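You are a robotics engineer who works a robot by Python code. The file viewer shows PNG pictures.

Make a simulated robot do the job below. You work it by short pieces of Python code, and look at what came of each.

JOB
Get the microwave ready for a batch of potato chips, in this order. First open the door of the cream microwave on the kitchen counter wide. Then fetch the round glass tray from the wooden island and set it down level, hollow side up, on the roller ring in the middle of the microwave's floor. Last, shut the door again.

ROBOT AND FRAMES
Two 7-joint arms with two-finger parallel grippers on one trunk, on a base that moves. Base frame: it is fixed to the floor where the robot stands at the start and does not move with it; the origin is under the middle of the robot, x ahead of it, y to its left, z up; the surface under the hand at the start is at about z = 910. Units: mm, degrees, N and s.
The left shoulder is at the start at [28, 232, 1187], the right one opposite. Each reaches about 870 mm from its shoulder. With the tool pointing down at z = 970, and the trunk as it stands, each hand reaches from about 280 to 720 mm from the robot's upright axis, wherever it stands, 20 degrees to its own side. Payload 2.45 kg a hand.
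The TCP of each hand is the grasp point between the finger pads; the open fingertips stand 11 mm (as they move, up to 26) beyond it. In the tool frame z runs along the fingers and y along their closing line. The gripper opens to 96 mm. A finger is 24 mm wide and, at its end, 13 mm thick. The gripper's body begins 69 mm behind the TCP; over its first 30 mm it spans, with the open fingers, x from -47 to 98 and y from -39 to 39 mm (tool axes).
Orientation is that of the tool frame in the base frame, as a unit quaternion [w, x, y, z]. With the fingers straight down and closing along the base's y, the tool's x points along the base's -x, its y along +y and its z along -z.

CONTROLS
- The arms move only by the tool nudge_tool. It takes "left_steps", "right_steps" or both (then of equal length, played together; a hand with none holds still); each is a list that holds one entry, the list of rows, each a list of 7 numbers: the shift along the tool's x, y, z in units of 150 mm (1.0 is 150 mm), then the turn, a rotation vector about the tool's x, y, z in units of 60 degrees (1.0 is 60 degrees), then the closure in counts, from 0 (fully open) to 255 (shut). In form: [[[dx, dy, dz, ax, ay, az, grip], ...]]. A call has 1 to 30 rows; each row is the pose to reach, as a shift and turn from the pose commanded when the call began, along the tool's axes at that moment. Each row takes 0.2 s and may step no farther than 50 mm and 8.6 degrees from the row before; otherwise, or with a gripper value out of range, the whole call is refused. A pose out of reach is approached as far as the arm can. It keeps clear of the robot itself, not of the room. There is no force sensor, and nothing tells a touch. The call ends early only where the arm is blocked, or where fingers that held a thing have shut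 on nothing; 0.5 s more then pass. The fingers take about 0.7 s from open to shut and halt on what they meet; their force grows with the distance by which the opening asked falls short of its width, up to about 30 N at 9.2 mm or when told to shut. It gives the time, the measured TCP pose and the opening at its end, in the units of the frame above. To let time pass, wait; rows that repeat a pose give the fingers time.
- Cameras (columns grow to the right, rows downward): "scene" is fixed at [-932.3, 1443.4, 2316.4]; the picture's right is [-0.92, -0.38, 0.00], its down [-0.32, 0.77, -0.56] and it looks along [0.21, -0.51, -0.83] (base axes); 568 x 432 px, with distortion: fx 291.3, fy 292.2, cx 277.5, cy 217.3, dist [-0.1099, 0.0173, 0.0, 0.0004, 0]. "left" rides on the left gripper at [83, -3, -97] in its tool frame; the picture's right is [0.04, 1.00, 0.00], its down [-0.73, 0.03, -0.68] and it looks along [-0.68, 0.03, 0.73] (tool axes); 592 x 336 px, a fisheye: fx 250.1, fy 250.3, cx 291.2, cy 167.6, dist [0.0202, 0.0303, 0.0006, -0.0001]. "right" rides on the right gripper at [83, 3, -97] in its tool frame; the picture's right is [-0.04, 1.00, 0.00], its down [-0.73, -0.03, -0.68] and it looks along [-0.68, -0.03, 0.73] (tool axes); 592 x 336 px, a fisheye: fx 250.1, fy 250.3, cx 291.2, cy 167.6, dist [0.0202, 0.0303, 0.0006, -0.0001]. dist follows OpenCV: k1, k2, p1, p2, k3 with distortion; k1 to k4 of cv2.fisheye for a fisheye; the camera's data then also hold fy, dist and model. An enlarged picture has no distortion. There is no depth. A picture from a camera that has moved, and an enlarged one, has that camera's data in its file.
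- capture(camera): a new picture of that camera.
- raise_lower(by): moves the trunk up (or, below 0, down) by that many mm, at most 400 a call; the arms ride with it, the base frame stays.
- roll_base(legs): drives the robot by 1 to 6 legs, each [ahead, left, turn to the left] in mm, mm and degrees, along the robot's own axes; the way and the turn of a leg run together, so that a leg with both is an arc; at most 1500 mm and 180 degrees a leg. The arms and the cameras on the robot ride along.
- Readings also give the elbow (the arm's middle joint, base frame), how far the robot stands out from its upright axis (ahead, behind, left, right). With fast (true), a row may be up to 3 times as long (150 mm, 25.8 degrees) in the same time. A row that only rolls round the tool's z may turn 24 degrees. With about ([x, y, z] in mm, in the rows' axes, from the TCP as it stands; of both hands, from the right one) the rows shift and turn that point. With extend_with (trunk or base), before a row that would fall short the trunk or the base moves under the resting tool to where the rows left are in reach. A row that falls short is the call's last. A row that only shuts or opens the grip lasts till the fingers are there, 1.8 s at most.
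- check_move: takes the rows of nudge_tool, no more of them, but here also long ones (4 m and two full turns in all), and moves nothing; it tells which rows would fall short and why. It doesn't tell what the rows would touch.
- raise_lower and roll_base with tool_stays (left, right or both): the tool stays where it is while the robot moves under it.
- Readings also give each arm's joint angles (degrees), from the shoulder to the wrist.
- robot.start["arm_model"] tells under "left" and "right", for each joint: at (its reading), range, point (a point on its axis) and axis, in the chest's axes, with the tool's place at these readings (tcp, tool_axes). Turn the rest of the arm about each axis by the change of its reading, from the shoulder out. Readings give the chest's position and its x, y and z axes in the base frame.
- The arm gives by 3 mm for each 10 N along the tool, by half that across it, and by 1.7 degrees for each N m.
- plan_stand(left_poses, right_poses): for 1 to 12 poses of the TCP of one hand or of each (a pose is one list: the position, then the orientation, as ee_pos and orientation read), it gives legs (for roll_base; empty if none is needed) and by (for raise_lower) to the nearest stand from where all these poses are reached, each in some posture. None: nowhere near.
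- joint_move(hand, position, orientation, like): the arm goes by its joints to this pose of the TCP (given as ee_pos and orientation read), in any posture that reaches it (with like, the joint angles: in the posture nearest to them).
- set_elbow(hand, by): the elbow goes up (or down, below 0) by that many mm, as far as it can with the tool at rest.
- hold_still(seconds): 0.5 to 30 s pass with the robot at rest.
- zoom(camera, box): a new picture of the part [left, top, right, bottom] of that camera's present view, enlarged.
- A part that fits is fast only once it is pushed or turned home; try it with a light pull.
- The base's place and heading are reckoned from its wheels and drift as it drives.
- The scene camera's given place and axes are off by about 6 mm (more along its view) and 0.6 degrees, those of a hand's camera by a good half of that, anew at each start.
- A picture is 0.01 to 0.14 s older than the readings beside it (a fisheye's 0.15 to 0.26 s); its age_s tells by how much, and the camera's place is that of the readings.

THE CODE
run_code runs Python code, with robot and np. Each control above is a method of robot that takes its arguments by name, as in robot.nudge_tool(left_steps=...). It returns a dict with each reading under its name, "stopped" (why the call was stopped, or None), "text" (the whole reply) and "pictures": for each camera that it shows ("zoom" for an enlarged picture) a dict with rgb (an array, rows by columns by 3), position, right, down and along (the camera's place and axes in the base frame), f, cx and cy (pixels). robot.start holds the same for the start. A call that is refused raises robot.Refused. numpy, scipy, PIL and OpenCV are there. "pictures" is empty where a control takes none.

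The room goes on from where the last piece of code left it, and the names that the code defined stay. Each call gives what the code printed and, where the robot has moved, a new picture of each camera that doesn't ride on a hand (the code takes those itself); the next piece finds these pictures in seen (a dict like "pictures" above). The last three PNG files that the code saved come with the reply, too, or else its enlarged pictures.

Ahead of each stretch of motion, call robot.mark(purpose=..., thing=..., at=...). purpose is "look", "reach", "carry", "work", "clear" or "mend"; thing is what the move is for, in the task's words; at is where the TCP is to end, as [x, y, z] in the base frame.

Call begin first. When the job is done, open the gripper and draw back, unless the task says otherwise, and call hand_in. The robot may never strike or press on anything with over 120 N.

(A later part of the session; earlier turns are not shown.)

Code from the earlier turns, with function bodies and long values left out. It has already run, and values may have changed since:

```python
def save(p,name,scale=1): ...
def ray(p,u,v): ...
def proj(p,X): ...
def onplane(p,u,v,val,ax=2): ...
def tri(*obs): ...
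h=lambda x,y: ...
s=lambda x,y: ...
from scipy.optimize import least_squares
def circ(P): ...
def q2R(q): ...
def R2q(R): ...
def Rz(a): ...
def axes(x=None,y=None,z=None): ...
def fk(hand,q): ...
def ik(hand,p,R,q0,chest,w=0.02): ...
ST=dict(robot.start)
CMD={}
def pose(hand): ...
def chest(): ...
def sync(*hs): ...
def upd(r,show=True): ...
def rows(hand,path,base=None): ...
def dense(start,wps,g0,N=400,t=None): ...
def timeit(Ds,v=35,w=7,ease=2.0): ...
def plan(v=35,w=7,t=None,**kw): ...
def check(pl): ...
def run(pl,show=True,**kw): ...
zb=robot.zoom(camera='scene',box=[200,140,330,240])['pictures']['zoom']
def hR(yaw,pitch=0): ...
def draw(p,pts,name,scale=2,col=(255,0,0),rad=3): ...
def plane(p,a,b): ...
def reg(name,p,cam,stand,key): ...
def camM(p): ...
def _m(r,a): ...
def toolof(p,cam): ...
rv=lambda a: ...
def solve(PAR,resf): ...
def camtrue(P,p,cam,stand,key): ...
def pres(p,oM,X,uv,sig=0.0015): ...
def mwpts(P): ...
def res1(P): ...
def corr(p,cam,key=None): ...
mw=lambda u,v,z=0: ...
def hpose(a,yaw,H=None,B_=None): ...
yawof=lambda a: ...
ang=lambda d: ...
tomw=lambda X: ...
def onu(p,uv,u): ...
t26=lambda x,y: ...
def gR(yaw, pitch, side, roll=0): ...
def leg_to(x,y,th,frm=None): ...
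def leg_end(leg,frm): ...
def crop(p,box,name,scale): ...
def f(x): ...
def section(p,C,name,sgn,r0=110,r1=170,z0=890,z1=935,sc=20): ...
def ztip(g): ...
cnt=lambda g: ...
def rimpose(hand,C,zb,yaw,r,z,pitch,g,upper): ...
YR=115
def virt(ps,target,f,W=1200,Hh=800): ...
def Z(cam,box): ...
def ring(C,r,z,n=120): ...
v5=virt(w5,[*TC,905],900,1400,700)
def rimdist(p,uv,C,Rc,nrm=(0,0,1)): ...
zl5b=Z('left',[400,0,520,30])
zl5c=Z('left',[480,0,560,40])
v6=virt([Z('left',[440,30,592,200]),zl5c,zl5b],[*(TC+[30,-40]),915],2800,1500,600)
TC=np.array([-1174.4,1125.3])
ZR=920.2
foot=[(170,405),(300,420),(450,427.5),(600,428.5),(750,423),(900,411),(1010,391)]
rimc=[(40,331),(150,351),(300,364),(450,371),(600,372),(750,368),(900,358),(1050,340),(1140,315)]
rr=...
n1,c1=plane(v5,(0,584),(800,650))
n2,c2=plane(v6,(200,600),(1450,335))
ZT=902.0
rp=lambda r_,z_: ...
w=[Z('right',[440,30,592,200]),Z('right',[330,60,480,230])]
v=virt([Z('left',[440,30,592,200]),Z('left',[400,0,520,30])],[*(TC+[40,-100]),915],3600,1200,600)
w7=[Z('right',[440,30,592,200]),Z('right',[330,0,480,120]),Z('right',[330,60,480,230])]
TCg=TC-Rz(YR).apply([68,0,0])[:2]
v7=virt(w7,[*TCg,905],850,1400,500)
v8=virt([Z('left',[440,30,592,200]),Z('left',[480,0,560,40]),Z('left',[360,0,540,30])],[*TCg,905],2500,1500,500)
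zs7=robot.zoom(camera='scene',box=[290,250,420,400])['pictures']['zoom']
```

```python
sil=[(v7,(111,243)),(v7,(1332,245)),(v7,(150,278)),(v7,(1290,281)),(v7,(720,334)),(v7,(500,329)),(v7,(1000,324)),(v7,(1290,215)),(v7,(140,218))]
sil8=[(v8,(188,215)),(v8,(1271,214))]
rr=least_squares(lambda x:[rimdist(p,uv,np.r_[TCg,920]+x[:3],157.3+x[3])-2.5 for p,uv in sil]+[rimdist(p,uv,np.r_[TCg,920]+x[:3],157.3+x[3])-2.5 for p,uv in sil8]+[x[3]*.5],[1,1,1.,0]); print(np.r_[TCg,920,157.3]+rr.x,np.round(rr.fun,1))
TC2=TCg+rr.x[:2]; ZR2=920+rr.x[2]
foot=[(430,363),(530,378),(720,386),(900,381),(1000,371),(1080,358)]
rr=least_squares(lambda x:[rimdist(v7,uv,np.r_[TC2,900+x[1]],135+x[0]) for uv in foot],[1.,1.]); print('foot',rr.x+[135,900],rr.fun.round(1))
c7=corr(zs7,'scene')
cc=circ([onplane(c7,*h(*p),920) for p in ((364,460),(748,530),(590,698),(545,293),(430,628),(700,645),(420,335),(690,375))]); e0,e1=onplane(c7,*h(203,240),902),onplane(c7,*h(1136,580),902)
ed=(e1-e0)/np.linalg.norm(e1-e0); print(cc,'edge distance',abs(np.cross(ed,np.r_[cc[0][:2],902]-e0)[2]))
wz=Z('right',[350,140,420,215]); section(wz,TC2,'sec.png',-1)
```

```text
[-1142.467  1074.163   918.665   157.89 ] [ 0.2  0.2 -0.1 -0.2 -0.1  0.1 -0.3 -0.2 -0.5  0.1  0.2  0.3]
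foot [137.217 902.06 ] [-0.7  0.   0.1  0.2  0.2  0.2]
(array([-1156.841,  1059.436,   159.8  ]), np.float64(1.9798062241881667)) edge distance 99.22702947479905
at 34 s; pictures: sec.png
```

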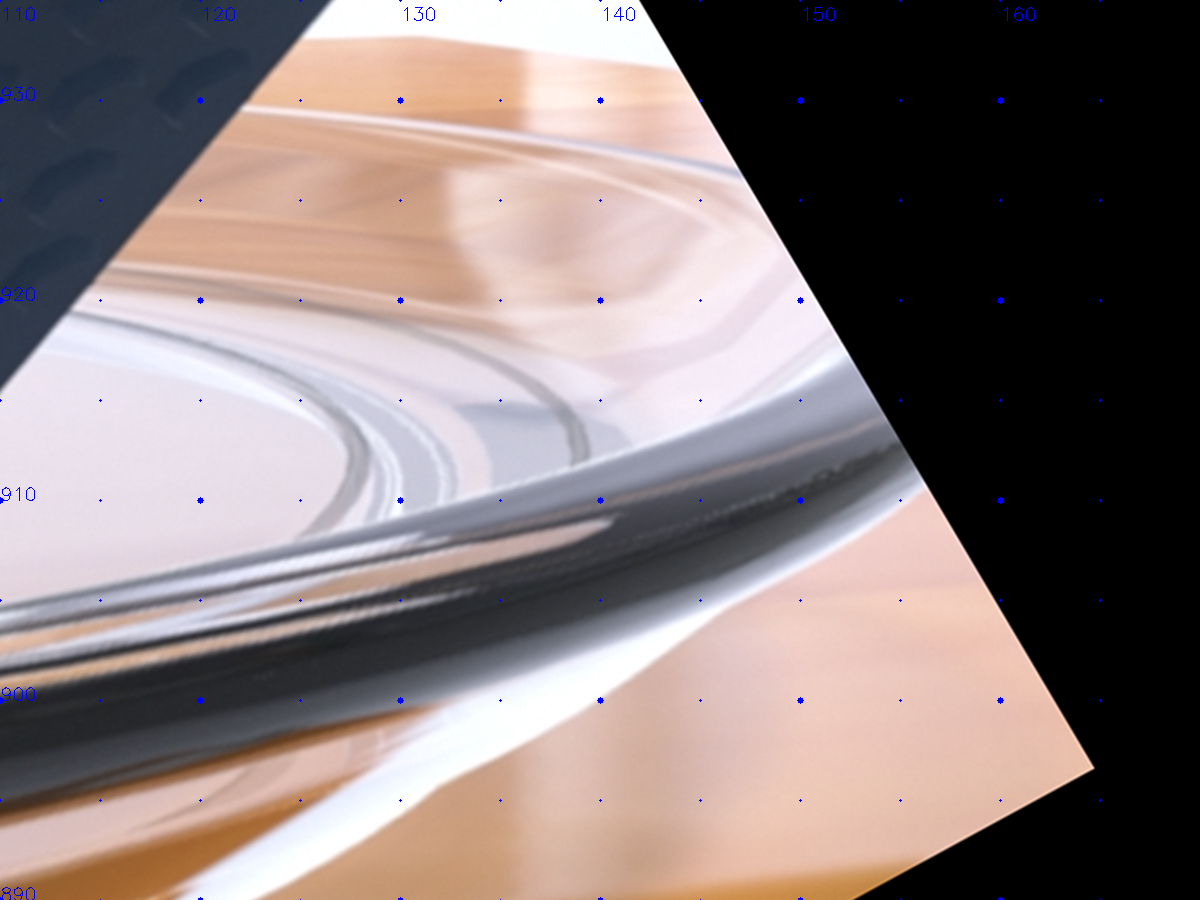

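```python
TC=TC2; ZT=901.3; TH=13
def tcp_rz(hand,C,zb,yaw,r,z,pitch):
    return np.r_[C[:2],zb+z]-Rz(yaw).apply([r,0,0]),gR(yaw,pitch,1 if hand=='right' else -1)
def rz(X,C,zb): return np.array([np.hypot(*(X[:2]-C[:2])),X[2]-zb])
def clear(hand,p,R,g,C,zb):
    s=1 if hand=='right' else -1; e=np.r_[p[:2]-C[:2],0]; e/=np.linalg.norm(e); o=np.r_[C[:2],zb]
    A=R.inv().apply(o+e*157.9+[0,0,17.4]-p); Bq=R.inv().apply(o+e*136-p)
    return dict(up=round(g/2-s*A[1]-2.5,1),low=round(g/2+s*Bq[1],1),utip=rz(p+R.apply([0,s*g/2,ztip(g)]),C,zb).round(1),ltip=rz(p+R.apply([0,-s*g/2,ztip(g)]),C,zb).round(1))
p,R=pose('right'); print(rz(p,TC,ZT),ang(TC-p[:2]))
gp=tcp_rz('right',TC,ZT,YR,149.6,10.6,TH)
CMD['right']=(CMD['right'][0]+[0,1,0.3],CMD['right'][1])
path=[(*tcp_rz('right',TC,ZT,YR,r_,z_,t_),cnt(g_)) for r_,z_,t_,g_ in ((182,-12,38,96),(174,-4,32,94),(165,3,25,78),(157,8,19,58),(151.5,10,14.5,40),(149.6,10.6,TH,27))]
for p,R,g in path: print(clear('right',p,R,96-.376*g,TC,ZT))
robot.mark(purpose='reach',thing='round glass tray',at=gp[0].tolist())
r=run({'right':path})
def lookR(C,zr_,name='v.png'):
    w=[Z('right',[440,30,592,200]),Z('right',[230,0,370,110]),Z('right',[230,80,370,230])]
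    v=virt(w,[*C[:2],zr_-8],850,1500,500); draw(v,ring(C,157.9,zr_),name,1,rad=1); return v
v9=lookR(TC,918.7)
def lookL(C,zr_,name='v2.png'):
    v=virt([Z('left',[440,30,592,200]),Z('left',[480,0,560,40]),Z('left',[360,0,540,30])],[*(C[:2]+[20,-30]),zr_-10],2400,1500,500); draw(v,ring(C,157.9,zr_),name,1,rad=1); return v
v10=lookL(TC,918.7)
```

```text
[184.692 -16.3  ] 112.79855910286322
{'up': np.float64(7.5), 'low': np.float64(85.8), 'utip': array([144.3,  19.4]), 'ltip': array([203.4, -56.2])}
{'up': np.float64(17.9), 'low': np.float64(70.6), 'utip': array([139.4,  29.9]), 'ltip': array([189.3, -49.9])}
{'up': np.float64(20.4), 'low': np.float64(48.5), 'utip': array([132.1,  30.6]), 'ltip': array([165., -40.])}
{'up': np.float64(17.9), 'low': np.float64(28.3), 'utip': array([125.6,  27.9]), 'ltip': array([144.5, -27. ])}
{'up': np.float64(11.9), 'low': np.float64(14.2), 'utip': array([121.8,  23. ]), 'ltip': array([131.8, -15.7])}
{'up': np.float64(6.1), 'low': np.float64(6.1), 'utip': array([121.3,  17.8]), 'ltip': array([127.3,  -8.3])}
time: 35.3
left_ee_pos: [-1618.9, 604.1, 1091.6]
left_orientation: [0.703, -0.063, 0.705, 0.065]
left_grip_width: 50.5
left_joint angles: [-20.4, 66.9, 26.0, 107.1, -22.2, 75.1, 97.5]
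left_elbow: [-1817.2, 245.1, 1063.3]
right_ee_pos: [-1076.9, 938.8, 910.7]
right_orientation: [-0.133, -0.169, 0.765, 0.606]
right_grip_width: 26.6
right_joint angles: [40.3, 41.0, -49.5, 87.9, -164.9, 15.9, -50.4]
right_elbow: [-832.9, 482.2, 983.1]
right joints allow a turn about the tool's z of: [280.0, -120.0]
trunk travel left (down, up): [-355.0, 212.0]
robot x, y, heading: [-1268.6, 257.7, 91.5]
stands out: [712.0, 308.0, 630.0, 521.0]
chest position: [-1265.8, 266.7, 1186.0]
chest axes: [[-0.0279, 0.9988, -0.0414], [-0.9996, -0.028, -0.0012], [-0.0024, 0.0414, 0.9991]]
right dev [ 2.3  0.2 -1.2] [-0.19 -0.17 -0.15]
at 35 s; pictures: scene, v.png, v2.png
```

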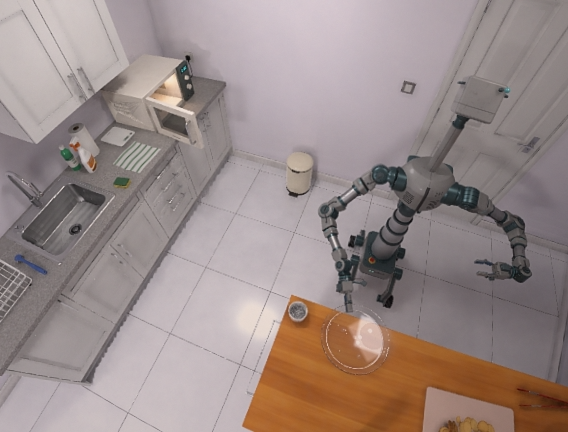

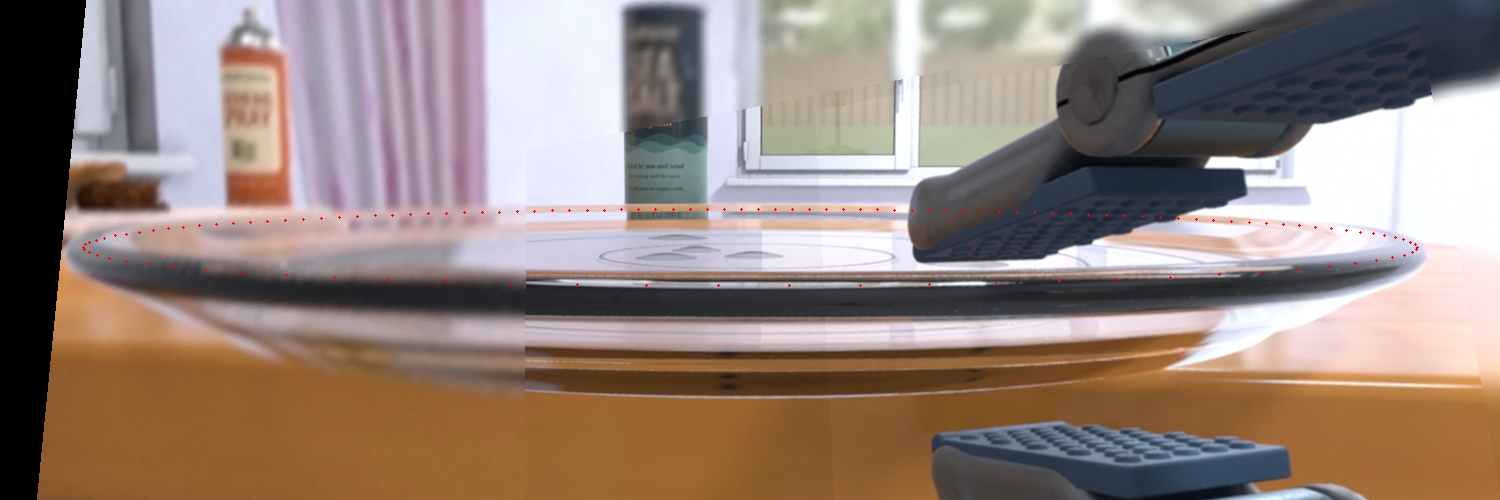

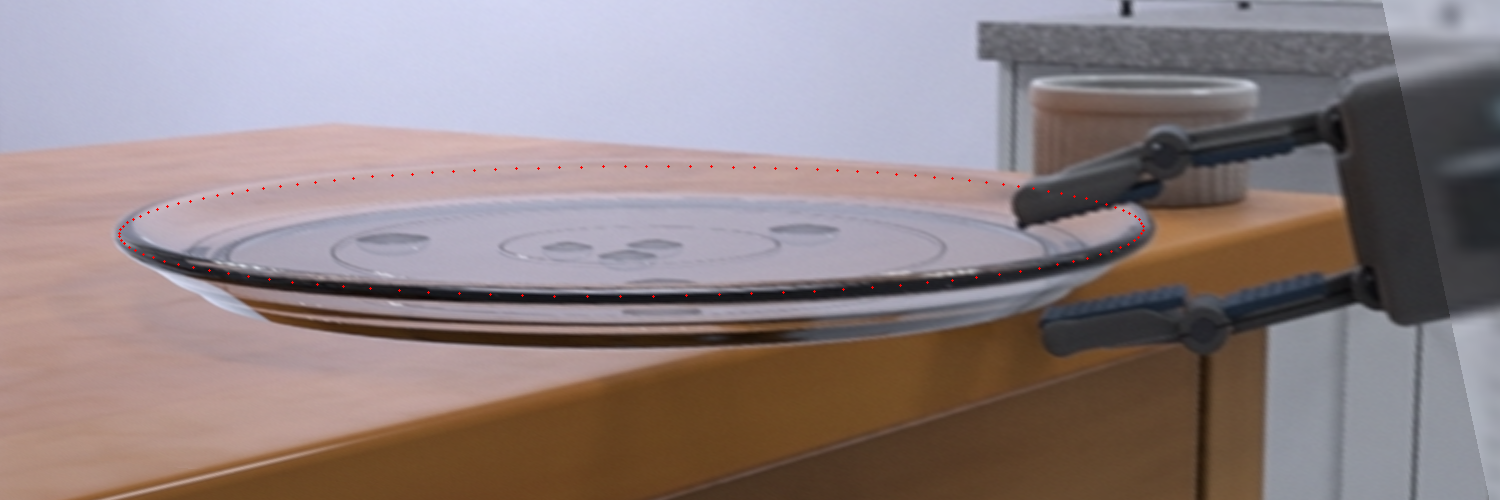

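```python
p0=pose('right')
r=run({'right':[(*gp,cnt(15)),(*gp,255)]},False); p1=pose('right'); print(ST['right_grip_width'])
robot.mark(purpose='carry',thing='round glass tray',at=mw(57,-210,975).tolist())
r=run({'right':[(gp[0]+[0,0,dz],gR(YR,TH-dp,1),255) for dz,dp in ((1.5,.5),(3.5,1.2),(5,2))]},False); print(ST['right_grip_width'],ST['right_joint angles'])
v9=lookR(TC,918.7+4); v10=lookL(TC,918.7+4)
```

```text
right dev [ 1.9 -0.3 -1.7] [-1.13 -0.8  -0.19]
14.2
right dev [ 2.9  0.1 -3.4] [-2.08 -1.08  0.27]
14.6 [38.3, 39.9, -45.8, 88.3, -158.2, 16.5, -59.4]
at 37 s; pictures: scene, v.png, v2.png
```

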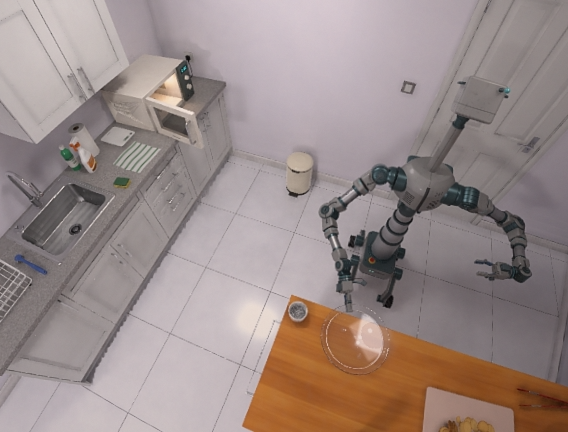

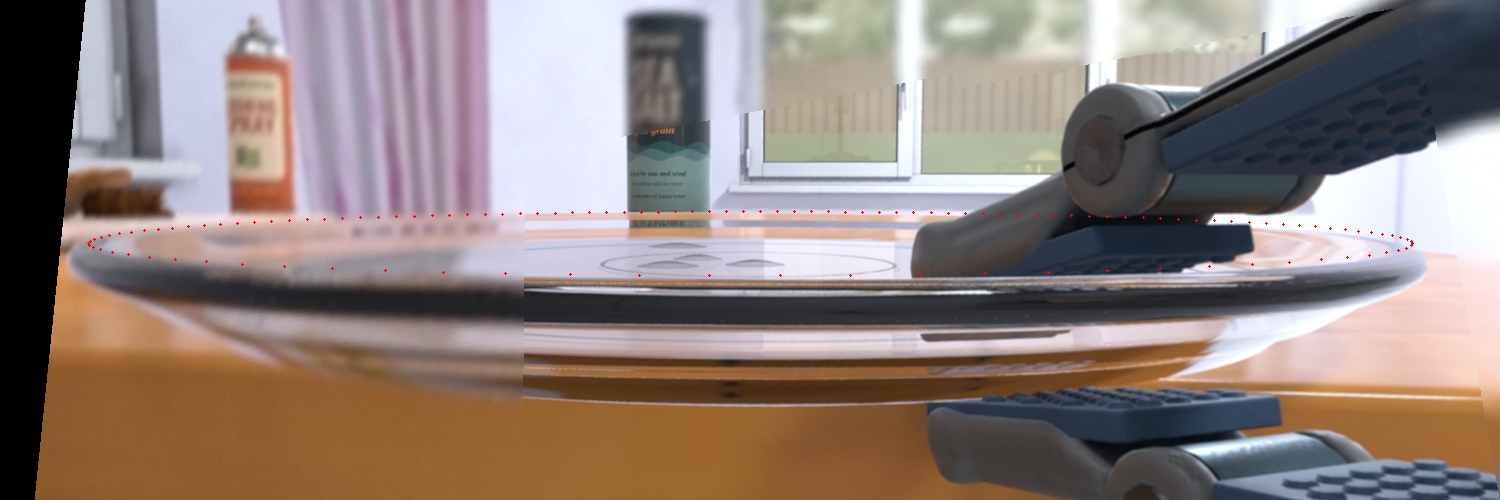

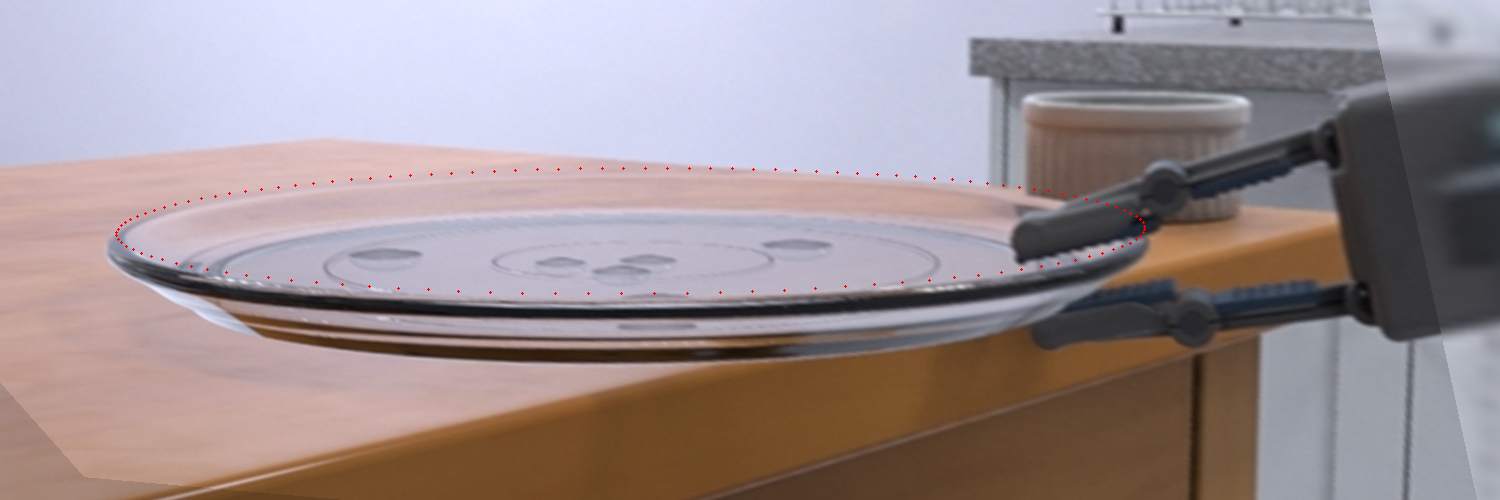

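```python
cb=corr(zb,'scene')
print('pedal',onplane(cb,*h(775,480),25),onplane(cb,*h(848,498),25),'bin',circ([onplane(cb,*h(*p),5) for p in ((752,400),(770,445),(880,484),(930,462),(960,415))])[0])
print('hubs L',onplane(cb,*h(152,632),50),onplane(cb,*h(513,760),50),'R outer top',onplane(cb,*h(682,433),100))
YL=75.5
def swivel(J):
    s,e,w=J[1],J[3],J[5]; a=(w-s)/np.linalg.norm(w-s); b=e-s-a*((e-s)@a); dn=np.array([0,0,-1.])+a*a[2]; dn/=np.linalg.norm(dn); lf=np.cross(a,dn)
    return round(np.degrees(np.arctan2(b@lf,b@dn))),round(np.linalg.norm(b))
def trayhands(C,zb,yawR,pitch=TH):
    return {'right':(np.r_[C[:2],zb+10.6]-Rz(yawR+.8).apply([149.6,0,0]),gR(yawR,pitch,1)),'left':(np.r_[C[:2],zb+10.6]-Rz(yawR-YR+YL).apply([149.6,0,0]),gR(yawR-YR+YL,pitch,1))}
gl=trayhands(TC,ZT,YR)['left']; prel=(gl[0]+gl[1].apply([0,0,-80]),gl[1])
sols=[]
for q0 in ([30,-5,0,75,0,-25,0],[30,-5,0,75,0,25,0],[30,-5,0,75,0,25,150],[30,-5,0,75,0,25,-90],[30,-15,10,75,0,25,-90],[30,10,-20,75,0,25,-90]):
    q,e,J=ik('left',*prel,np.array(q0,float),chest()); print(q.round(),round(e,1),J[3].round(),swivel(J)); sols.append(q)
print(ST['left_joint angles'])
```

```text
pedal [-329.534 -260.83    25.   ] [-417.262 -268.84    25.   ] bin [-370.944 -423.047  124.586]
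hubs L [220.465 221.619  50.   ] [-217.7    218.489   50.   ] R outer top [-226.261 -227.406  100.   ]
[ 29.  -1. -46.  92. -29. -48. -45.] 0.0 [-1473.   449.   891.] (20, 216)
[ 24.  -6. -40.  92. -29. -44. -53.] 0.0 [-1448.   428.   883.] (11, 216)
[ 23.  -7. -38.  92. 151.  43. 124.] 0.0 [-1440.   422.   881.] (8, 216)
[ 14. -23. -21.  92. -25. -34. -83.] 0.0 [-1356.   372.   889.] (-18, 216)
[ 14. -23. -21.  92. -25. -34. -83.] 0.0 [-1356.   372.   889.] (-18, 216)
[ 14. -23. -21.  92. -25. -34. -83.] 0.0 [-1356.   372.   889.] (-18, 216)
[-20.5, 66.8, 26.1, 107.2, -22.2, 75.1, 97.6]
at 37 s; pictures: none, as the robot has not moved
```

```python
bx,by,bh=ST['robot x, y, heading']
rob=lambda a,l,z=0:np.array([bx,by,0])+Rz(bh).apply([a,l,z])
torob=lambda X:Rz(-bh).apply(np.array(X)-[bx,by,0])
print('tray now',torob([*TC,0]))
def doorgap(J,C,yawmw):
    # J in world, C = hub, yawmw= microwave's yaw
    best=1e9
    for a_,b_ in ((J[1],J[3]),(J[3],J[5]),(J[4],J[5])):
        for t in np.linspace(0,1,30):
            X=a_+(b_-a_)*t; u,lat,_=Rz(-yawmw).apply(X-np.r_[C[:2],0]); u+=206
            s=np.clip(-u*np.cos(.13)+(lat-182)*np.sin(.13),0,404); Y=np.array([-s*np.cos(.13),182+s*np.sin(.13),np.clip(X[2],923,1213)])
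            best=min(best,np.linalg.norm([u,lat,X[2]]-Y))
    return round(best)
def simpath(qL,qR,keys,dz=0,n=5):
    for k0,k1 in zip(keys[:-1],keys[1:]):
        for t in np.linspace(0,1,n+1)[1:]:
            k=np.array(k0)+(np.array(k1)-k0)*t; C=rob(k[0],k[1]); Hh=trayhands(C,k[2],bh+k[3]); ch=(chest()[0]+[0,0,k[4]],chest()[1])
            qL,eL,JL=ik('left',*Hh['left'],qL,ch); qR,eR,JR=ik('right',*Hh['right'],qR,ch)
            print(k.round(),'L',qL.round(),round(eL,1),swivel(JL),doorgap(JL,C,bh),'R',qR.round(),round(eR,1),swivel(JR))
np.set_printoptions(linewidth=220)
qL0,e,J=ik('left',*prel,np.array([15,-15,-30,92,-27,-38,-70.]),chest()); print(qL0.round(),swivel(J))
qL1,e,J=ik('left',*gl,qL0,chest()); print(qL1.round(),swivel(J))
t0=torob([*TC,0]); k0=[t0[0],t0[1],ZT,YR-bh,0]
simpath(qL1,np.array(ST['right_joint angles']),[k0,[780,-15,1000,29,0],[900,-15,970,29,0]])
```

```text
tray now [ 812.884 -147.362    0.   ]
[ 18. -16. -29.  92. -28. -38. -70.] (-6, 216)
[ 30. -20. -23.  69. -31. -28. -64.] (-6, 162)
[ 806. -121.  921.   25.    0.] L [ 28. -17. -24.  77. -27. -34. -67.] 0.0 (-4, 182) 10 R [  39.   38.  -45.   90. -159.   20.  -59.] 0.0 (-58, 212)
[800. -94. 941.  26.   0.] L [ 27. -15. -25.  84. -24. -38. -69.] 0.0 (-2, 198) 15 R [  40.   37.  -46.   94. -160.   24.  -59.] 0.0 (-57, 219)
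[793. -68. 961.  27.   0.] L [ 27. -12. -24.  90. -21. -43. -71.] 0.0 (-1, 212) 21 R [  42.   35.  -46.   96. -160.   28.  -59.] 0.0 (-55, 225)
[787. -41. 980.  28.   0.] L [ 26. -11. -24.  96. -19. -47. -73.] 0.0 (1, 224) 32 R [  43.   34.  -46.   99. -160.   32.  -58.] 0.0 (-54, 230)
[ 780.  -15. 1000.   29.    0.] L [ 26.  -9. -23. 101. -17. -52. -75.] 0.0 (2, 235) 45 R [  45.   32.  -47.  100. -160.   35.  -58.] 0.0 (-53, 234)
[804. -15. 994.  29.   0.] L [ 29.  -9. -22.  95. -16. -49. -74.] 0.0 (2, 223) 49 R [  48.   30.  -48.   94. -158.   32.  -60.] 0.0 (-53, 221)
[828. -15. 988.  29.   0.] L [ 32.  -9. -21.  89. -15. -45. -74.] 0.0 (3, 210) 53 R [  51.   29.  -50.   88. -155.   28.  -62.] 0.0 (-54, 206)
[852. -15. 982.  29.   0.] L [ 35.  -9. -20.  83. -15. -42. -73.] 0.0 (4, 195) 56 R [  54.   27.  -53.   80. -152.   24.  -64.] 0.0 (-56, 190)
[876. -15. 976.  29.   0.] L [ 39. -10. -19.  76. -15. -38. -72.] 0.0 (4, 178) 60 R [  58.   25.  -56.   73. -148.   20.  -67.] 0.0 (-58, 171)
[900. -15. 970.  29.   0.] L [ 43. -10. -18.  68. -15. -34. -71.] 0.0 (5, 158) 65 R [  62.   23.  -62.   64. -141.   15.  -69.] 0.0 (-63, 148)
at 37 s; pictures: none, as the robot has not moved
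```

```python
def doorgap(J,C,yawmw):
    best=1e9; pts=[(J[3],62)]+[(J[3]+(J[1]-J[3])*t,50) for t in np.linspace(0,1,12)]
    ax=(J[5]-J[4])/np.linalg.norm(J[5]-J[4]); pts+=[(J[5]-ax*s,42 if s<220 else 50) for s in np.linspace(0,300,25)]
    for X,rad in pts:
        u,lat,_=Rz(-yawmw).apply(X-np.r_[C[:2],0]); u+=206
        s=np.clip(-u*np.cos(.13)+(lat-182)*np.sin(.13),0,404); Y=np.array([-s*np.cos(.13),182+s*np.sin(.13),np.clip(X[2],923,1213)])
        best=min(best,np.linalg.norm([u,lat,X[2]]-Y)-rad)
    return round(best)
qL0,e,J=ik('left',*prel,np.array([14,-21,-23,92,-25,-34,-80.]),chest()); print(qL0.round(),swivel(J))
qL1,e,J=ik('left',*gl,qL0,chest()); print(qL1.round(),swivel(J))
for Xc,Yc,dz,hd in [(900,0,0,0),(930,0,0,0),(900,0,-100,0),(940,0,-100,0),(900,-30,0,10),(900,-55,0,20),(900,-75,0,30),(900,-15,0,0),(880,35,0,-10),(930,-15,0,5)]:
    cc_=Rz(-hd).apply([Xc,Yc,0]); k1=np.array([cc_[0],cc_[1],975,29-hd,dz]); qL=qL1; qR=np.array(ST['right_joint angles'])
    for t in np.linspace(0,1,7)[1:]:
        k=np.array(k0)+(k1-k0)*t; C=rob(k[0],k[1]); Hh=trayhands(C,k[2],bh+k[3]); ch=(chest()[0]+[0,0,k[4]],chest()[1])
        qL,eL,JL=ik('left',*Hh['left'],qL,ch); qR,eR,JR=ik('right',*Hh['right'],qR,ch)
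    print((Xc,Yc,dz,hd),'L',qL.round(),round(eL,1),swivel(JL),'gap',doorgap(JL,C,bh-hd),'R',qR.round(),round(eR,1),swivel(JR))
qa=np.array(ST['left_joint angles']); cp,cR=chest()
for t in np.linspace(0,1,11):
    a_,b_,P=fk('left',qa+(qL0-qa)*t); print((cR@a_+cp).round(),(cR@(a_+b_@[90,0,-97])+cp).round(),(cR@P[3]+cp).round())
```

```text
[ 15. -21. -23.  92. -25. -35. -80.] (-16, 216)
[ 29. -23. -18.  69. -30. -26. -71.] (-12, 162)
(900, 0, 0, 0) L [ 42. -10. -15.  70. -12. -35. -77.] 0.0 (2, 163) gap 17 R [  63.   21.  -62.   64. -145.   16.  -66.] 0.0 (-62, 148)
(930, 0, 0, 0) L [ 48. -10. -14.  59. -12. -30. -75.] 0.0 (3, 136) gap 21 R [  72.   18.  -76.   51. -133.    7.  -66.] 0.0 (-75, 115)
(900, 0, -100, 0) L [ 49. -12. -13.  76.  -9. -47. -81.] 0.0 (1, 179) gap 31 R [  69.   23.  -58.   70. -138.   27.  -69.] 0.0 (-60, 165)
(940, 0, -100, 0) L [ 56. -12. -12.  63.  -8. -41. -80.] 0.0 (3, 145) gap 22 R [  77.   18.  -66.   55. -122.   19.  -80.] 0.0 (-67, 125)
(900, -30, 0, 10) L [ 49. -23. -18.  51. -19. -26. -73.] 0.0 (-2, 114) gap 19 R [  53.   38.  -51.   78. -149.   20.  -61.] 0.0 (-62, 184)
(900, -55, 0, 20) L [ 75. -23. -90.  30.  -5. -22.  -5.] 12.3 (79, 57) gap -47 R [  38.   54.  -38.   89. -153.   20.  -55.] 0.0 (-67, 209)
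(900, -75, 0, 30) L [ 73. -23. -90.  43.  -3. -20. -10.] 70.4 (77, 93) gap -39 R [  10.   66.  -12.   97. -159.   17.  -44.] 0.0 (-75, 227)
(900, -15, 0, 0) L [ 42. -12. -15.  68. -15. -34. -76.] 0.0 (0, 159) gap 14 R [  64.   23.  -64.   64. -143.   15.  -66.] 0.0 (-65, 150)
(880, 35, 0, -10) L [ 32.   2.  -8.  90.  -6. -43. -78.] 0.0 (6, 211) gap 17 R [  67.    5.  -68.   53. -142.   13.  -68.] 0.0 (-62, 120)
(930, -15, 0, 5) L [ 53. -17. -15.  48. -16. -25. -73.] 0.0 (1, 107) gap 23 R [  65.   27.  -66.   61. -139.   12.  -66.] 0.0 (-69, 140)
[-1618.   600.  1095.] [-1714.   583.  1005.] [-1818.   245.  1064.]
[-1629.   639.  1071.] [-1712.   625.   969.] [-1794.   238.  1015.]
[-1636.   677.  1041.] [-1713.   662.   934.] [-1762.   239.   970.]
[-1634.   714.  1005.] [-1709.   692.   898.] [-1724.   245.   930.]
[-1619.   749.   967.] [-1693.   714.   863.] [-1680.   258.   896.]
[-1586.   783.   929.] [-1662.   730.   835.] [-1631.   275.   870.]
[-1534.   813.   899.] [-1613.   743.   819.] [-1579.   295.   854.]
[-1466.   838.   881.] [-1550.   755.   822.] [-1525.   317.   847.]
[-1383.   855.   879.] [-1476.   767.   845.] [-1470.   339.   850.]
[-1292.   861.   895.] [-1395.   778.   889.] [-1416.   359.   864.]
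[-1199.   854.   930.] [-1310.   785.   952.] [-1364.   376.   886.]
at 37 s; pictures: none, as the robot has not moved
```

```python
robot.mark(purpose='reach',thing='round glass tray',at=gl[0].tolist())
try:
    r=upd(robot.joint_move(hand='left',position=prel[0].tolist(),orientation=R2q(prel[1]),like=qL0.tolist())); sync('left')
    def lookH(cam,C,zr_,name,f=850,nrm=None):
        w=[Z(cam,[440,30,592,200]),Z(cam,[230,0,370,110]),Z(cam,[230,80,370,230])]
        v=virt(w,[*C[:2],zr_-8],f,1500,500); draw(v,ring(C,157.9,zr_),name,1,rad=1); return v
    v11=lookH('left',TC,919.5,'v.png',1000); v12=lookH('right',TC,919.5,'v2.png')
    save(robot.zoom(camera='scene',box=[300,190,460,380])['pictures']['zoom'],'zs.png',2)
except robot.Refused as e: print('refused',e)
```

```text
refused it found no way there; nothing moved
at 37 s; pictures: scene
```

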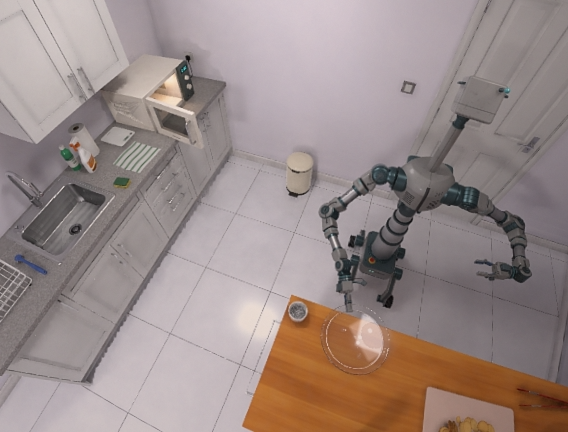

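```python
sync('left')
pl=plan(left=[(*prel,120),(*gl,150)]); print(len(pl['left'])); check(pl)
def jstats(q1):
    qa=np.array(ST['left_joint angles']); cp,cR=chest(); P=np.array([cR@fk('left',qa+(q1-qa)*t)[0]+cp for t in np.linspace(0,1,41)])
    d=(P[-1]-P[0])/np.linalg.norm(P[-1]-P[0]); return round(min(P[0,2],P[-1,2])-P[:,2].min(),1),round(np.linalg.norm(np.cross(P-P[0],d),axis=1).max())
for q0 in ([14,-21,-23,92,-25,-34,-80.],[15,-15,-30,92,-27,-38,-70.],[20,-11,-35,92,-28,-41,-62.],[24,-6,-40,92,-29,-44,-53.]):
    q,e,J=ik('left',*prel,np.array(q0),chest()); print(q.round(),swivel(J),jstats(q))
q=np.array(ST['left_joint angles'])
for p,R,g in pl['left']:
    q,e,J=ik('left',p,R,q,chest()); print(p.round(),q.round(),round(e,1),swivel(J))
```

```text
22
left hand would fall short: row 9, 10, 11, 12, 13, 14, 15, 16, 17, 18, 19, 20, 21, 22 (row 9: joint 4 at its end (1 is at the shoulder); short by 27.0 mm and 7.0 degrees; another posture of the arm reaches the last pose; with extend_with the robot looks for a place from which the rows are in reach)
[ 15. -21. -23.  92. -25. -35. -80.] (-16, 216) (np.float64(52.3), 189)
[ 18. -16. -29.  92. -28. -38. -70.] (-6, 216) (np.float64(46.8), 184)
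[ 21. -11. -34.  92. -29. -41. -62.] (2, 216) (np.float64(42.1), 181)
[ 24.  -6. -40.  92. -29. -44. -53.] (11, 216) (np.float64(36.7), 178)
[-1608.   605.  1088.] [-20.  67.  25. 109. -24.  72.  96.] 0.0 (72, 250)
[-1585.   606.  1081.] [-22.  66.  26. 114. -30.  66.  96.] 0.0 (72, 260)
[-1560.   608.  1074.] [-24.  66.  27. 121. -36.  59.  95.] 0.0 (72, 271)
[-1536.   611.  1067.] [-25.  67.  26. 126. -43.  51.  96.] 0.0 (73, 280)
[-1512.   615.  1060.] [-26.  69.  24. 131. -50.  41.  97.] 0.0 (76, 287)
[-1489.   621.  1053.] [-27.  75.  20. 136. -58.  30. 100.] 0.0 (82, 293)
[-1466.   627.  1045.] [-31.  87.  17. 140. -70.  12. 109.] 0.0 (95, 298)
[-1443.   635.  1038.] [-32. 111.   7. 143. -55. -16.  96.] 0.0 (119, 302)
[-1419.   644.  1030.] [-41. 124.  13. 144. -47. -31.  88.] 5.8 (128, 303)
[-1395.   655.  1021.] [-49. 133.  19. 144. -36. -43.  78.] 9.1 (132, 303)
[-1371.   669.  1013.] [-56. 142.  26. 144. -25. -56.  70.] 5.3 (134, 303)
[-1344.   686.  1003.] [-64. 147.  36. 142. -15. -66.  58.] 0.0 (128, 301)
[-1319.   705.   992.] [-66. 147.  41. 138.  -9. -62.  50.] 22.3 (125, 296)
[-1294.   726.   982.] [-66. 147.  44. 134.  -6. -55.  44.] 48.2 (123, 291)
[-1271.   749.   971.] [-66. 147.  45. 130.  -4. -50.  40.] 73.6 (123, 285)
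[-1250.   774.   961.] [-66. 147.  46. 126.  -3. -44.  37.] 98.4 (123, 280)
[-1231.   800.   950.] [-66. 147.  47. 123.  -2. -39.  34.] 123.1 (123, 274)
[-1214.   827.   940.] [-66. 147.  47. 120.  -2. -35.  33.] 147.0 (123, 269)
[-1199.   856.   929.] [-66. 147.  48. 116.  -2. -31.  33.] 170.5 (123, 264)
[-1189.   887.   921.] [-66. 147.  48. 113.  -2. -28.  32.] 191.5 (123, 258)
[-1182.   916.   915.] [-66. 147.  48. 111.  -2. -25.  32.] 209.3 (123, 254)
[-1180.   929.   912.] [-66. 147.  48. 110.  -2. -24.  32.] 217.6 (123, 252)
at 37 s; pictures: scene
```

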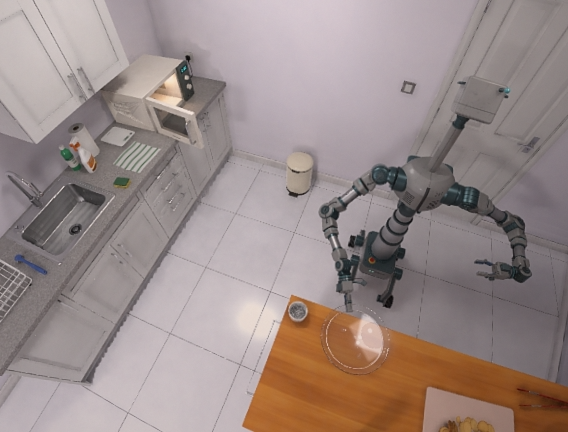

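```python
prel=(gl[0]+gl[1].apply([0,0,-80])+[0,0,-10],gl[1])
qL0,e,J=ik('left',*prel,np.array([15,-17,-28,92,-27,-37,-72.]),chest()); print(qL0.round(),swivel(J),jstats(qL0))
def lookH(cam,C,zr_,name,f=850):
    w=[Z(cam,[440,30,592,200]),Z(cam,[230,0,370,110]),Z(cam,[230,80,370,230])]
    v=virt(w,[*C[:2],zr_-8],f,1500,500); draw(v,ring(C,157.9,zr_),name,1,rad=1); return v
try:
    r=upd(robot.joint_move(hand='left',position=prel[0].tolist(),orientation=R2q(prel[1]),like=qL0.tolist())); sync('left')
    v11=lookH('left',TC,919.5,'v.png',1000); v12=lookH('right',TC,919.5,'v2.png')
    save(robot.zoom(camera='scene',box=[300,190,460,380])['pictures']['zoom'],'zs.png',2)
except robot.Refused as e: print('refused',e)
```

```text
[ 16. -17. -27.  91. -28. -36. -72.] (-9, 213) (np.float64(46.1), 186)
time: 42.3
left_ee_pos: [-1200.1, 854.1, 920.7]
left_orientation: [0.079, 0.099, 0.777, 0.617]
left_grip_width: 50.5
left_joint angles: [16.0, -15.9, -28.0, 92.9, -27.5, -37.1, -71.2]
left_elbow: [-1391.5, 381.1, 877.7]
right_ee_pos: [-1075.7, 939.8, 913.9]
right_orientation: [-0.137, -0.171, 0.764, 0.607]
right_grip_width: 14.9
right_joint angles: [38.1, 39.7, -45.3, 88.6, -158.7, 16.7, -59.3]
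right_elbow: [-835.9, 478.0, 973.5]
trunk travel left (down, up): [-355.0, 212.0]
robot x, y, heading: [-1268.6, 257.7, 91.5]
stands out: [711.0, 308.0, 298.0, 519.0]
chest position: [-1261.4, 270.1, 1185.9]
chest axes: [[-0.0282, 0.9987, -0.0432], [-0.9996, -0.0281, 0.0023], [0.0011, 0.0433, 0.9991]]
at 42 s; pictures: scene, v.png, v2.png, zs.png
```

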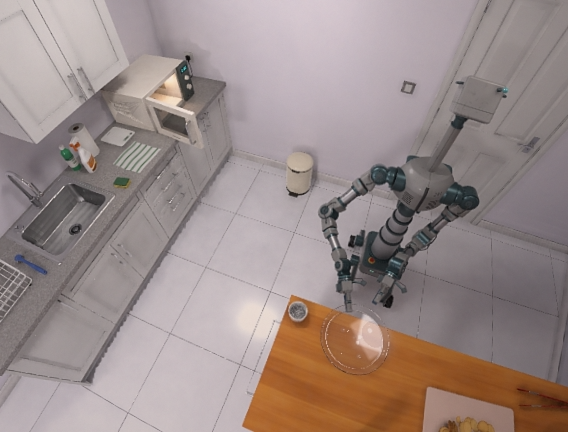

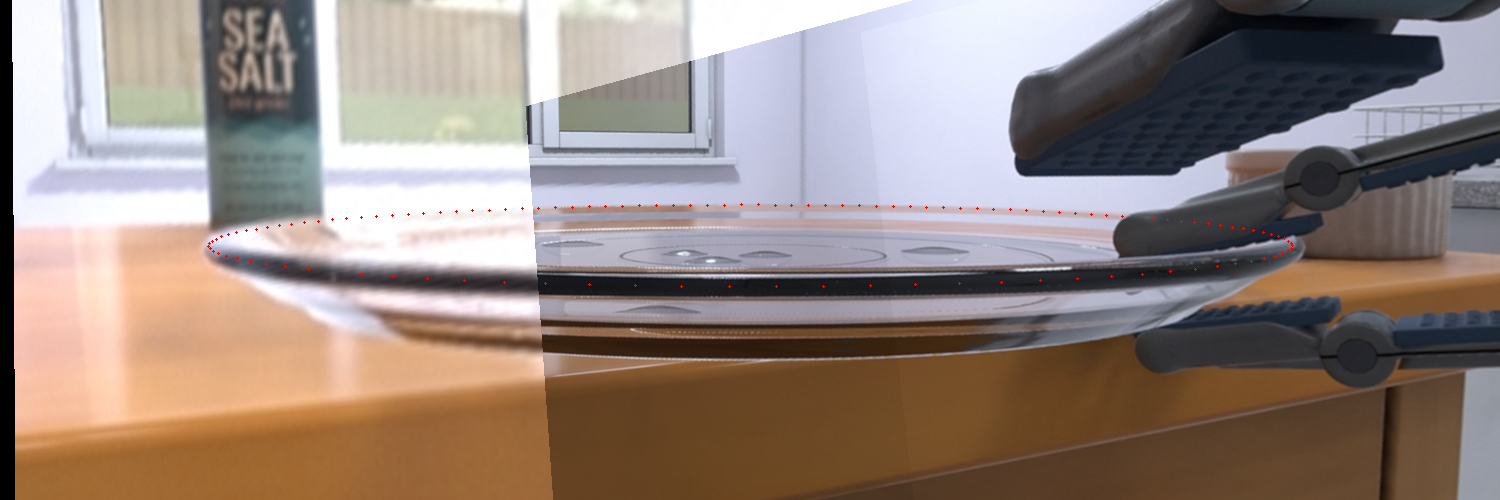

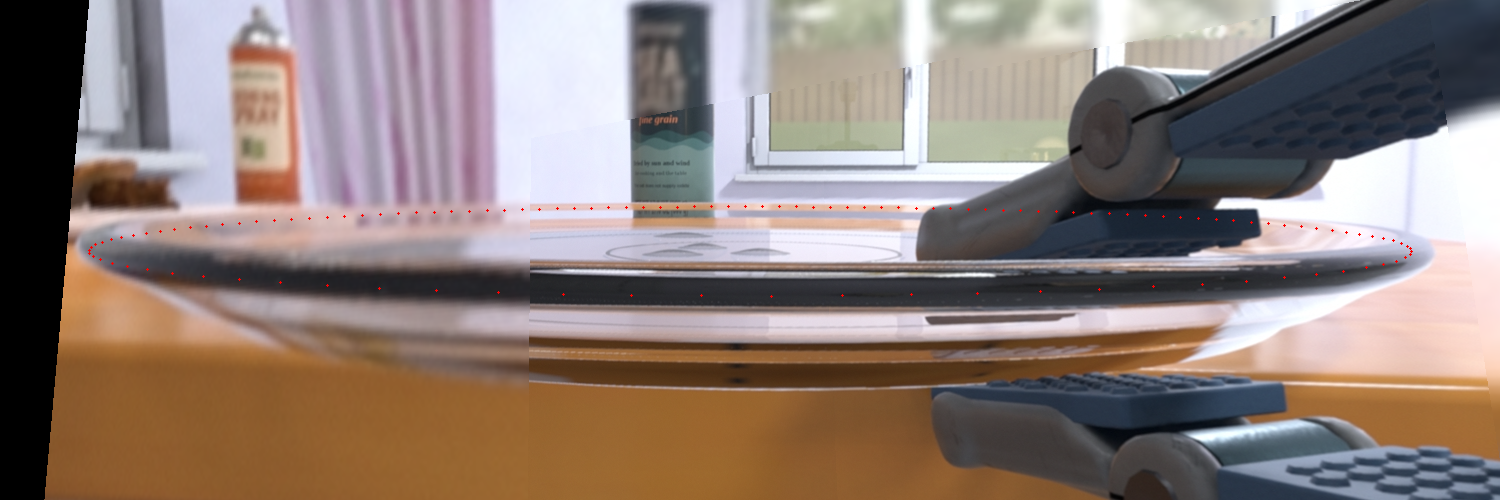

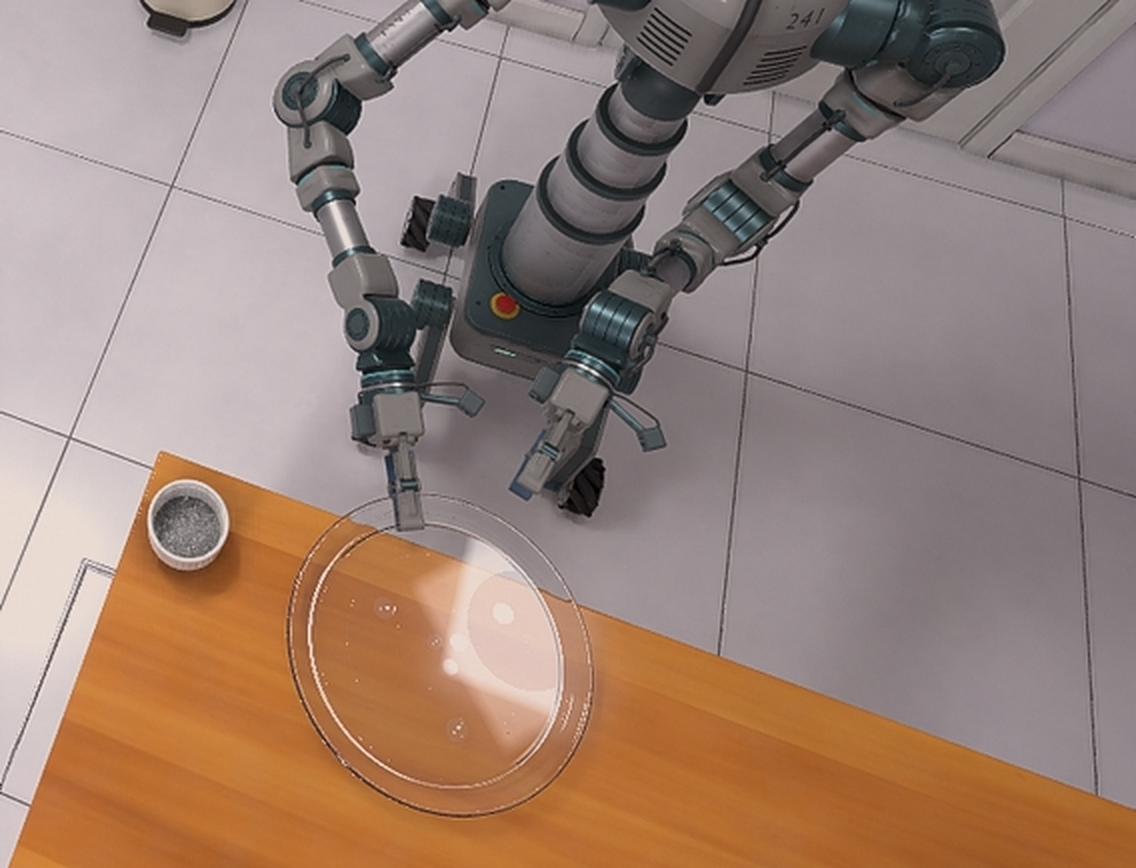

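```python
sil=[(v11,(203,250)),(v11,(1305,248)),(v11,(750,296)),(v11,(560,294)),(v11,(1000,292)),(v11,(1200,276)),(v11,(300,280))]
rr=least_squares(lambda x:[rimdist(p,uv,np.r_[TC,920]+x[:3],157.9)-2.5 for p,uv in sil],[1,1,1.]); print('left',np.r_[TC,920]+rr.x,np.round(rr.fun,1)); TCL=TC+rr.x[:2]; ZRL=920+rr.x[2]
rr=least_squares(lambda x:[rimdist(v11,uv,np.r_[TCL,900+x[1]],135+x[0]) for uv in ((385,338),(560,354),(750,358),(950,353),(1080,343),(1150,332))],[1.,1.]); print('foot',rr.x+[135,900],rr.fun.round(1))
sil=[(v12,(73,247)),(v12,(1434,253)),(v12,(750,305)),(v12,(560,303)),(v12,(1000,303)),(v12,(1300,288)),(v12,(200,288))]
rr=least_squares(lambda x:[rimdist(p,uv,np.r_[TC,920]+x[:3],157.9)-2.5 for p,uv in sil],[1,1,1.]); print('right',np.r_[TC,920]+rr.x,np.round(rr.fun,1)); TCR=TC+rr.x[:2]
rr=least_squares(lambda x:[rimdist(v12,uv,np.r_[TCR,900+x[1]],135+x[0]) for uv in ((300,350),(550,384),(750,390),(920,387),(1185,361))],[1.,1.]); print('foot',rr.x+[135,900],rr.fun.round(1))
print('right tcp rz',rz(pose('right')[0],TCR,0),np.degrees(np.arcsin(-pose('right')[1].apply([0,0,1])[2])))
gl=(np.r_[TCL,ZRL-17.4+10.3]-Rz(YL).apply([147,0,0]),gR(YL,12.5,1))
pl=plan(v=22,left=[(gl[0]-Rz(YL).apply([35,0,0])+[0,0,6],gl[1],cnt(42)),(*gl,cnt(30))]); check(pl)
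for p,R,g in pl['left']: print(clear('right',p,R,96-.376*g,TCL,ZRL-17.4))
```

```text
left [-1141.719  1073.927   920.115] [-0.1  0.1 -0.2 -0.  -0.  -0.4  0.6]
foot [144.864 904.087] [ 0.2  0.1 -0.1 -0.1  0.1 -0.2]
right [-1141.562  1073.629   920.758] [-0.  -0.  -0.3 -0.2 -0.1  0.2  0.4]
foot [133.772 902.256] [-0.4 -0.1 -0.1  0.   0.5]
right tcp rz [149.158 913.9  ] 13.043104188868217
every row is in reach
{'up': np.float64(8.7), 'low': np.float64(26.1), 'utip': array([191. ,  36.5]), 'ltip': array([202. , -11.6])}
{'up': np.float64(10.5), 'low': np.float64(21.2), 'utip': array([175.2,  34.7]), 'ltip': array([185.4, -10.6])}
{'up': np.float64(11.9), 'low': np.float64(16.3), 'utip': array([157.7,  32.1]), 'ltip': array([167. ,  -9.8])}
{'up': np.float64(11.4), 'low': np.float64(11.6), 'utip': array([140.3,  27.7]), 'ltip': array([148.5,  -9.1])}
{'up': np.float64(9.0), 'low': np.float64(8.3), 'utip': array([125.1,  21.9]), 'ltip': array([132.1,  -9.4])}
{'up': np.float64(7.8), 'low': np.float64(7.2), 'utip': array([118.4,  19.2]), 'ltip': array([124.9,  -9.9])}
at 42 s; pictures: scene
```

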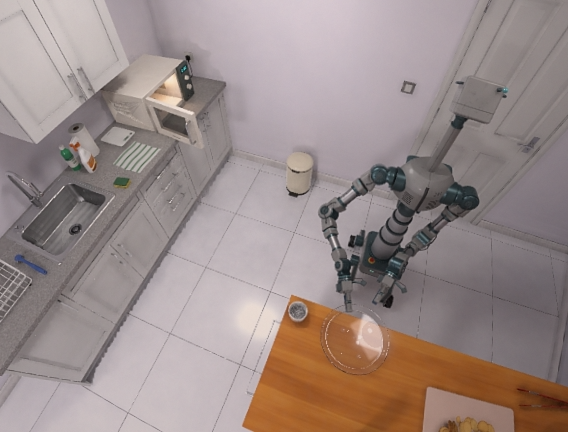

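```python
r=run(pl)
v11=lookH('left',TCL,ZRL,'v.png'); 
save(robot.zoom(camera='scene',box=[320,250,420,350])['pictures']['zoom'],'zs.png',2)
```

```text
time: 44.1
left_ee_pos: [-1178.3, 930.5, 910.7]
left_orientation: [0.08, 0.1, 0.774, 0.62]
left_grip_width: 29.3
left_joint angles: [33.4, -12.3, -34.3, 70.9, -31.7, -32.9, -50.1]
left_elbow: [-1411.0, 470.8, 915.5]
right_ee_pos: [-1075.6, 939.7, 913.9]
right_orientation: [-0.137, -0.171, 0.764, 0.607]
right_grip_width: 14.9
right_joint angles: [37.9, 39.6, -45.2, 88.7, -158.9, 16.7, -59.3]
right_elbow: [-835.8, 472.9, 974.4]
left joints allow a turn about the tool's z of: [220.0, -20.0]
trunk travel left (down, up): [-355.0, 212.0]
robot x, y, heading: [-1268.6, 257.8, 91.5]
stands out: [711.0, 308.0, 296.0, 519.0]
chest position: [-1261.3, 270.5, 1186.3]
chest axes: [[-0.0282, 0.9987, -0.0434], [-0.9996, -0.0281, 0.0025], [0.0012, 0.0434, 0.9991]]
left dev [ 0.2 -1.1 -2.3] [-0.1   0.04 -0.22]
at 44 s; pictures: scene, v.png, zs.png
```

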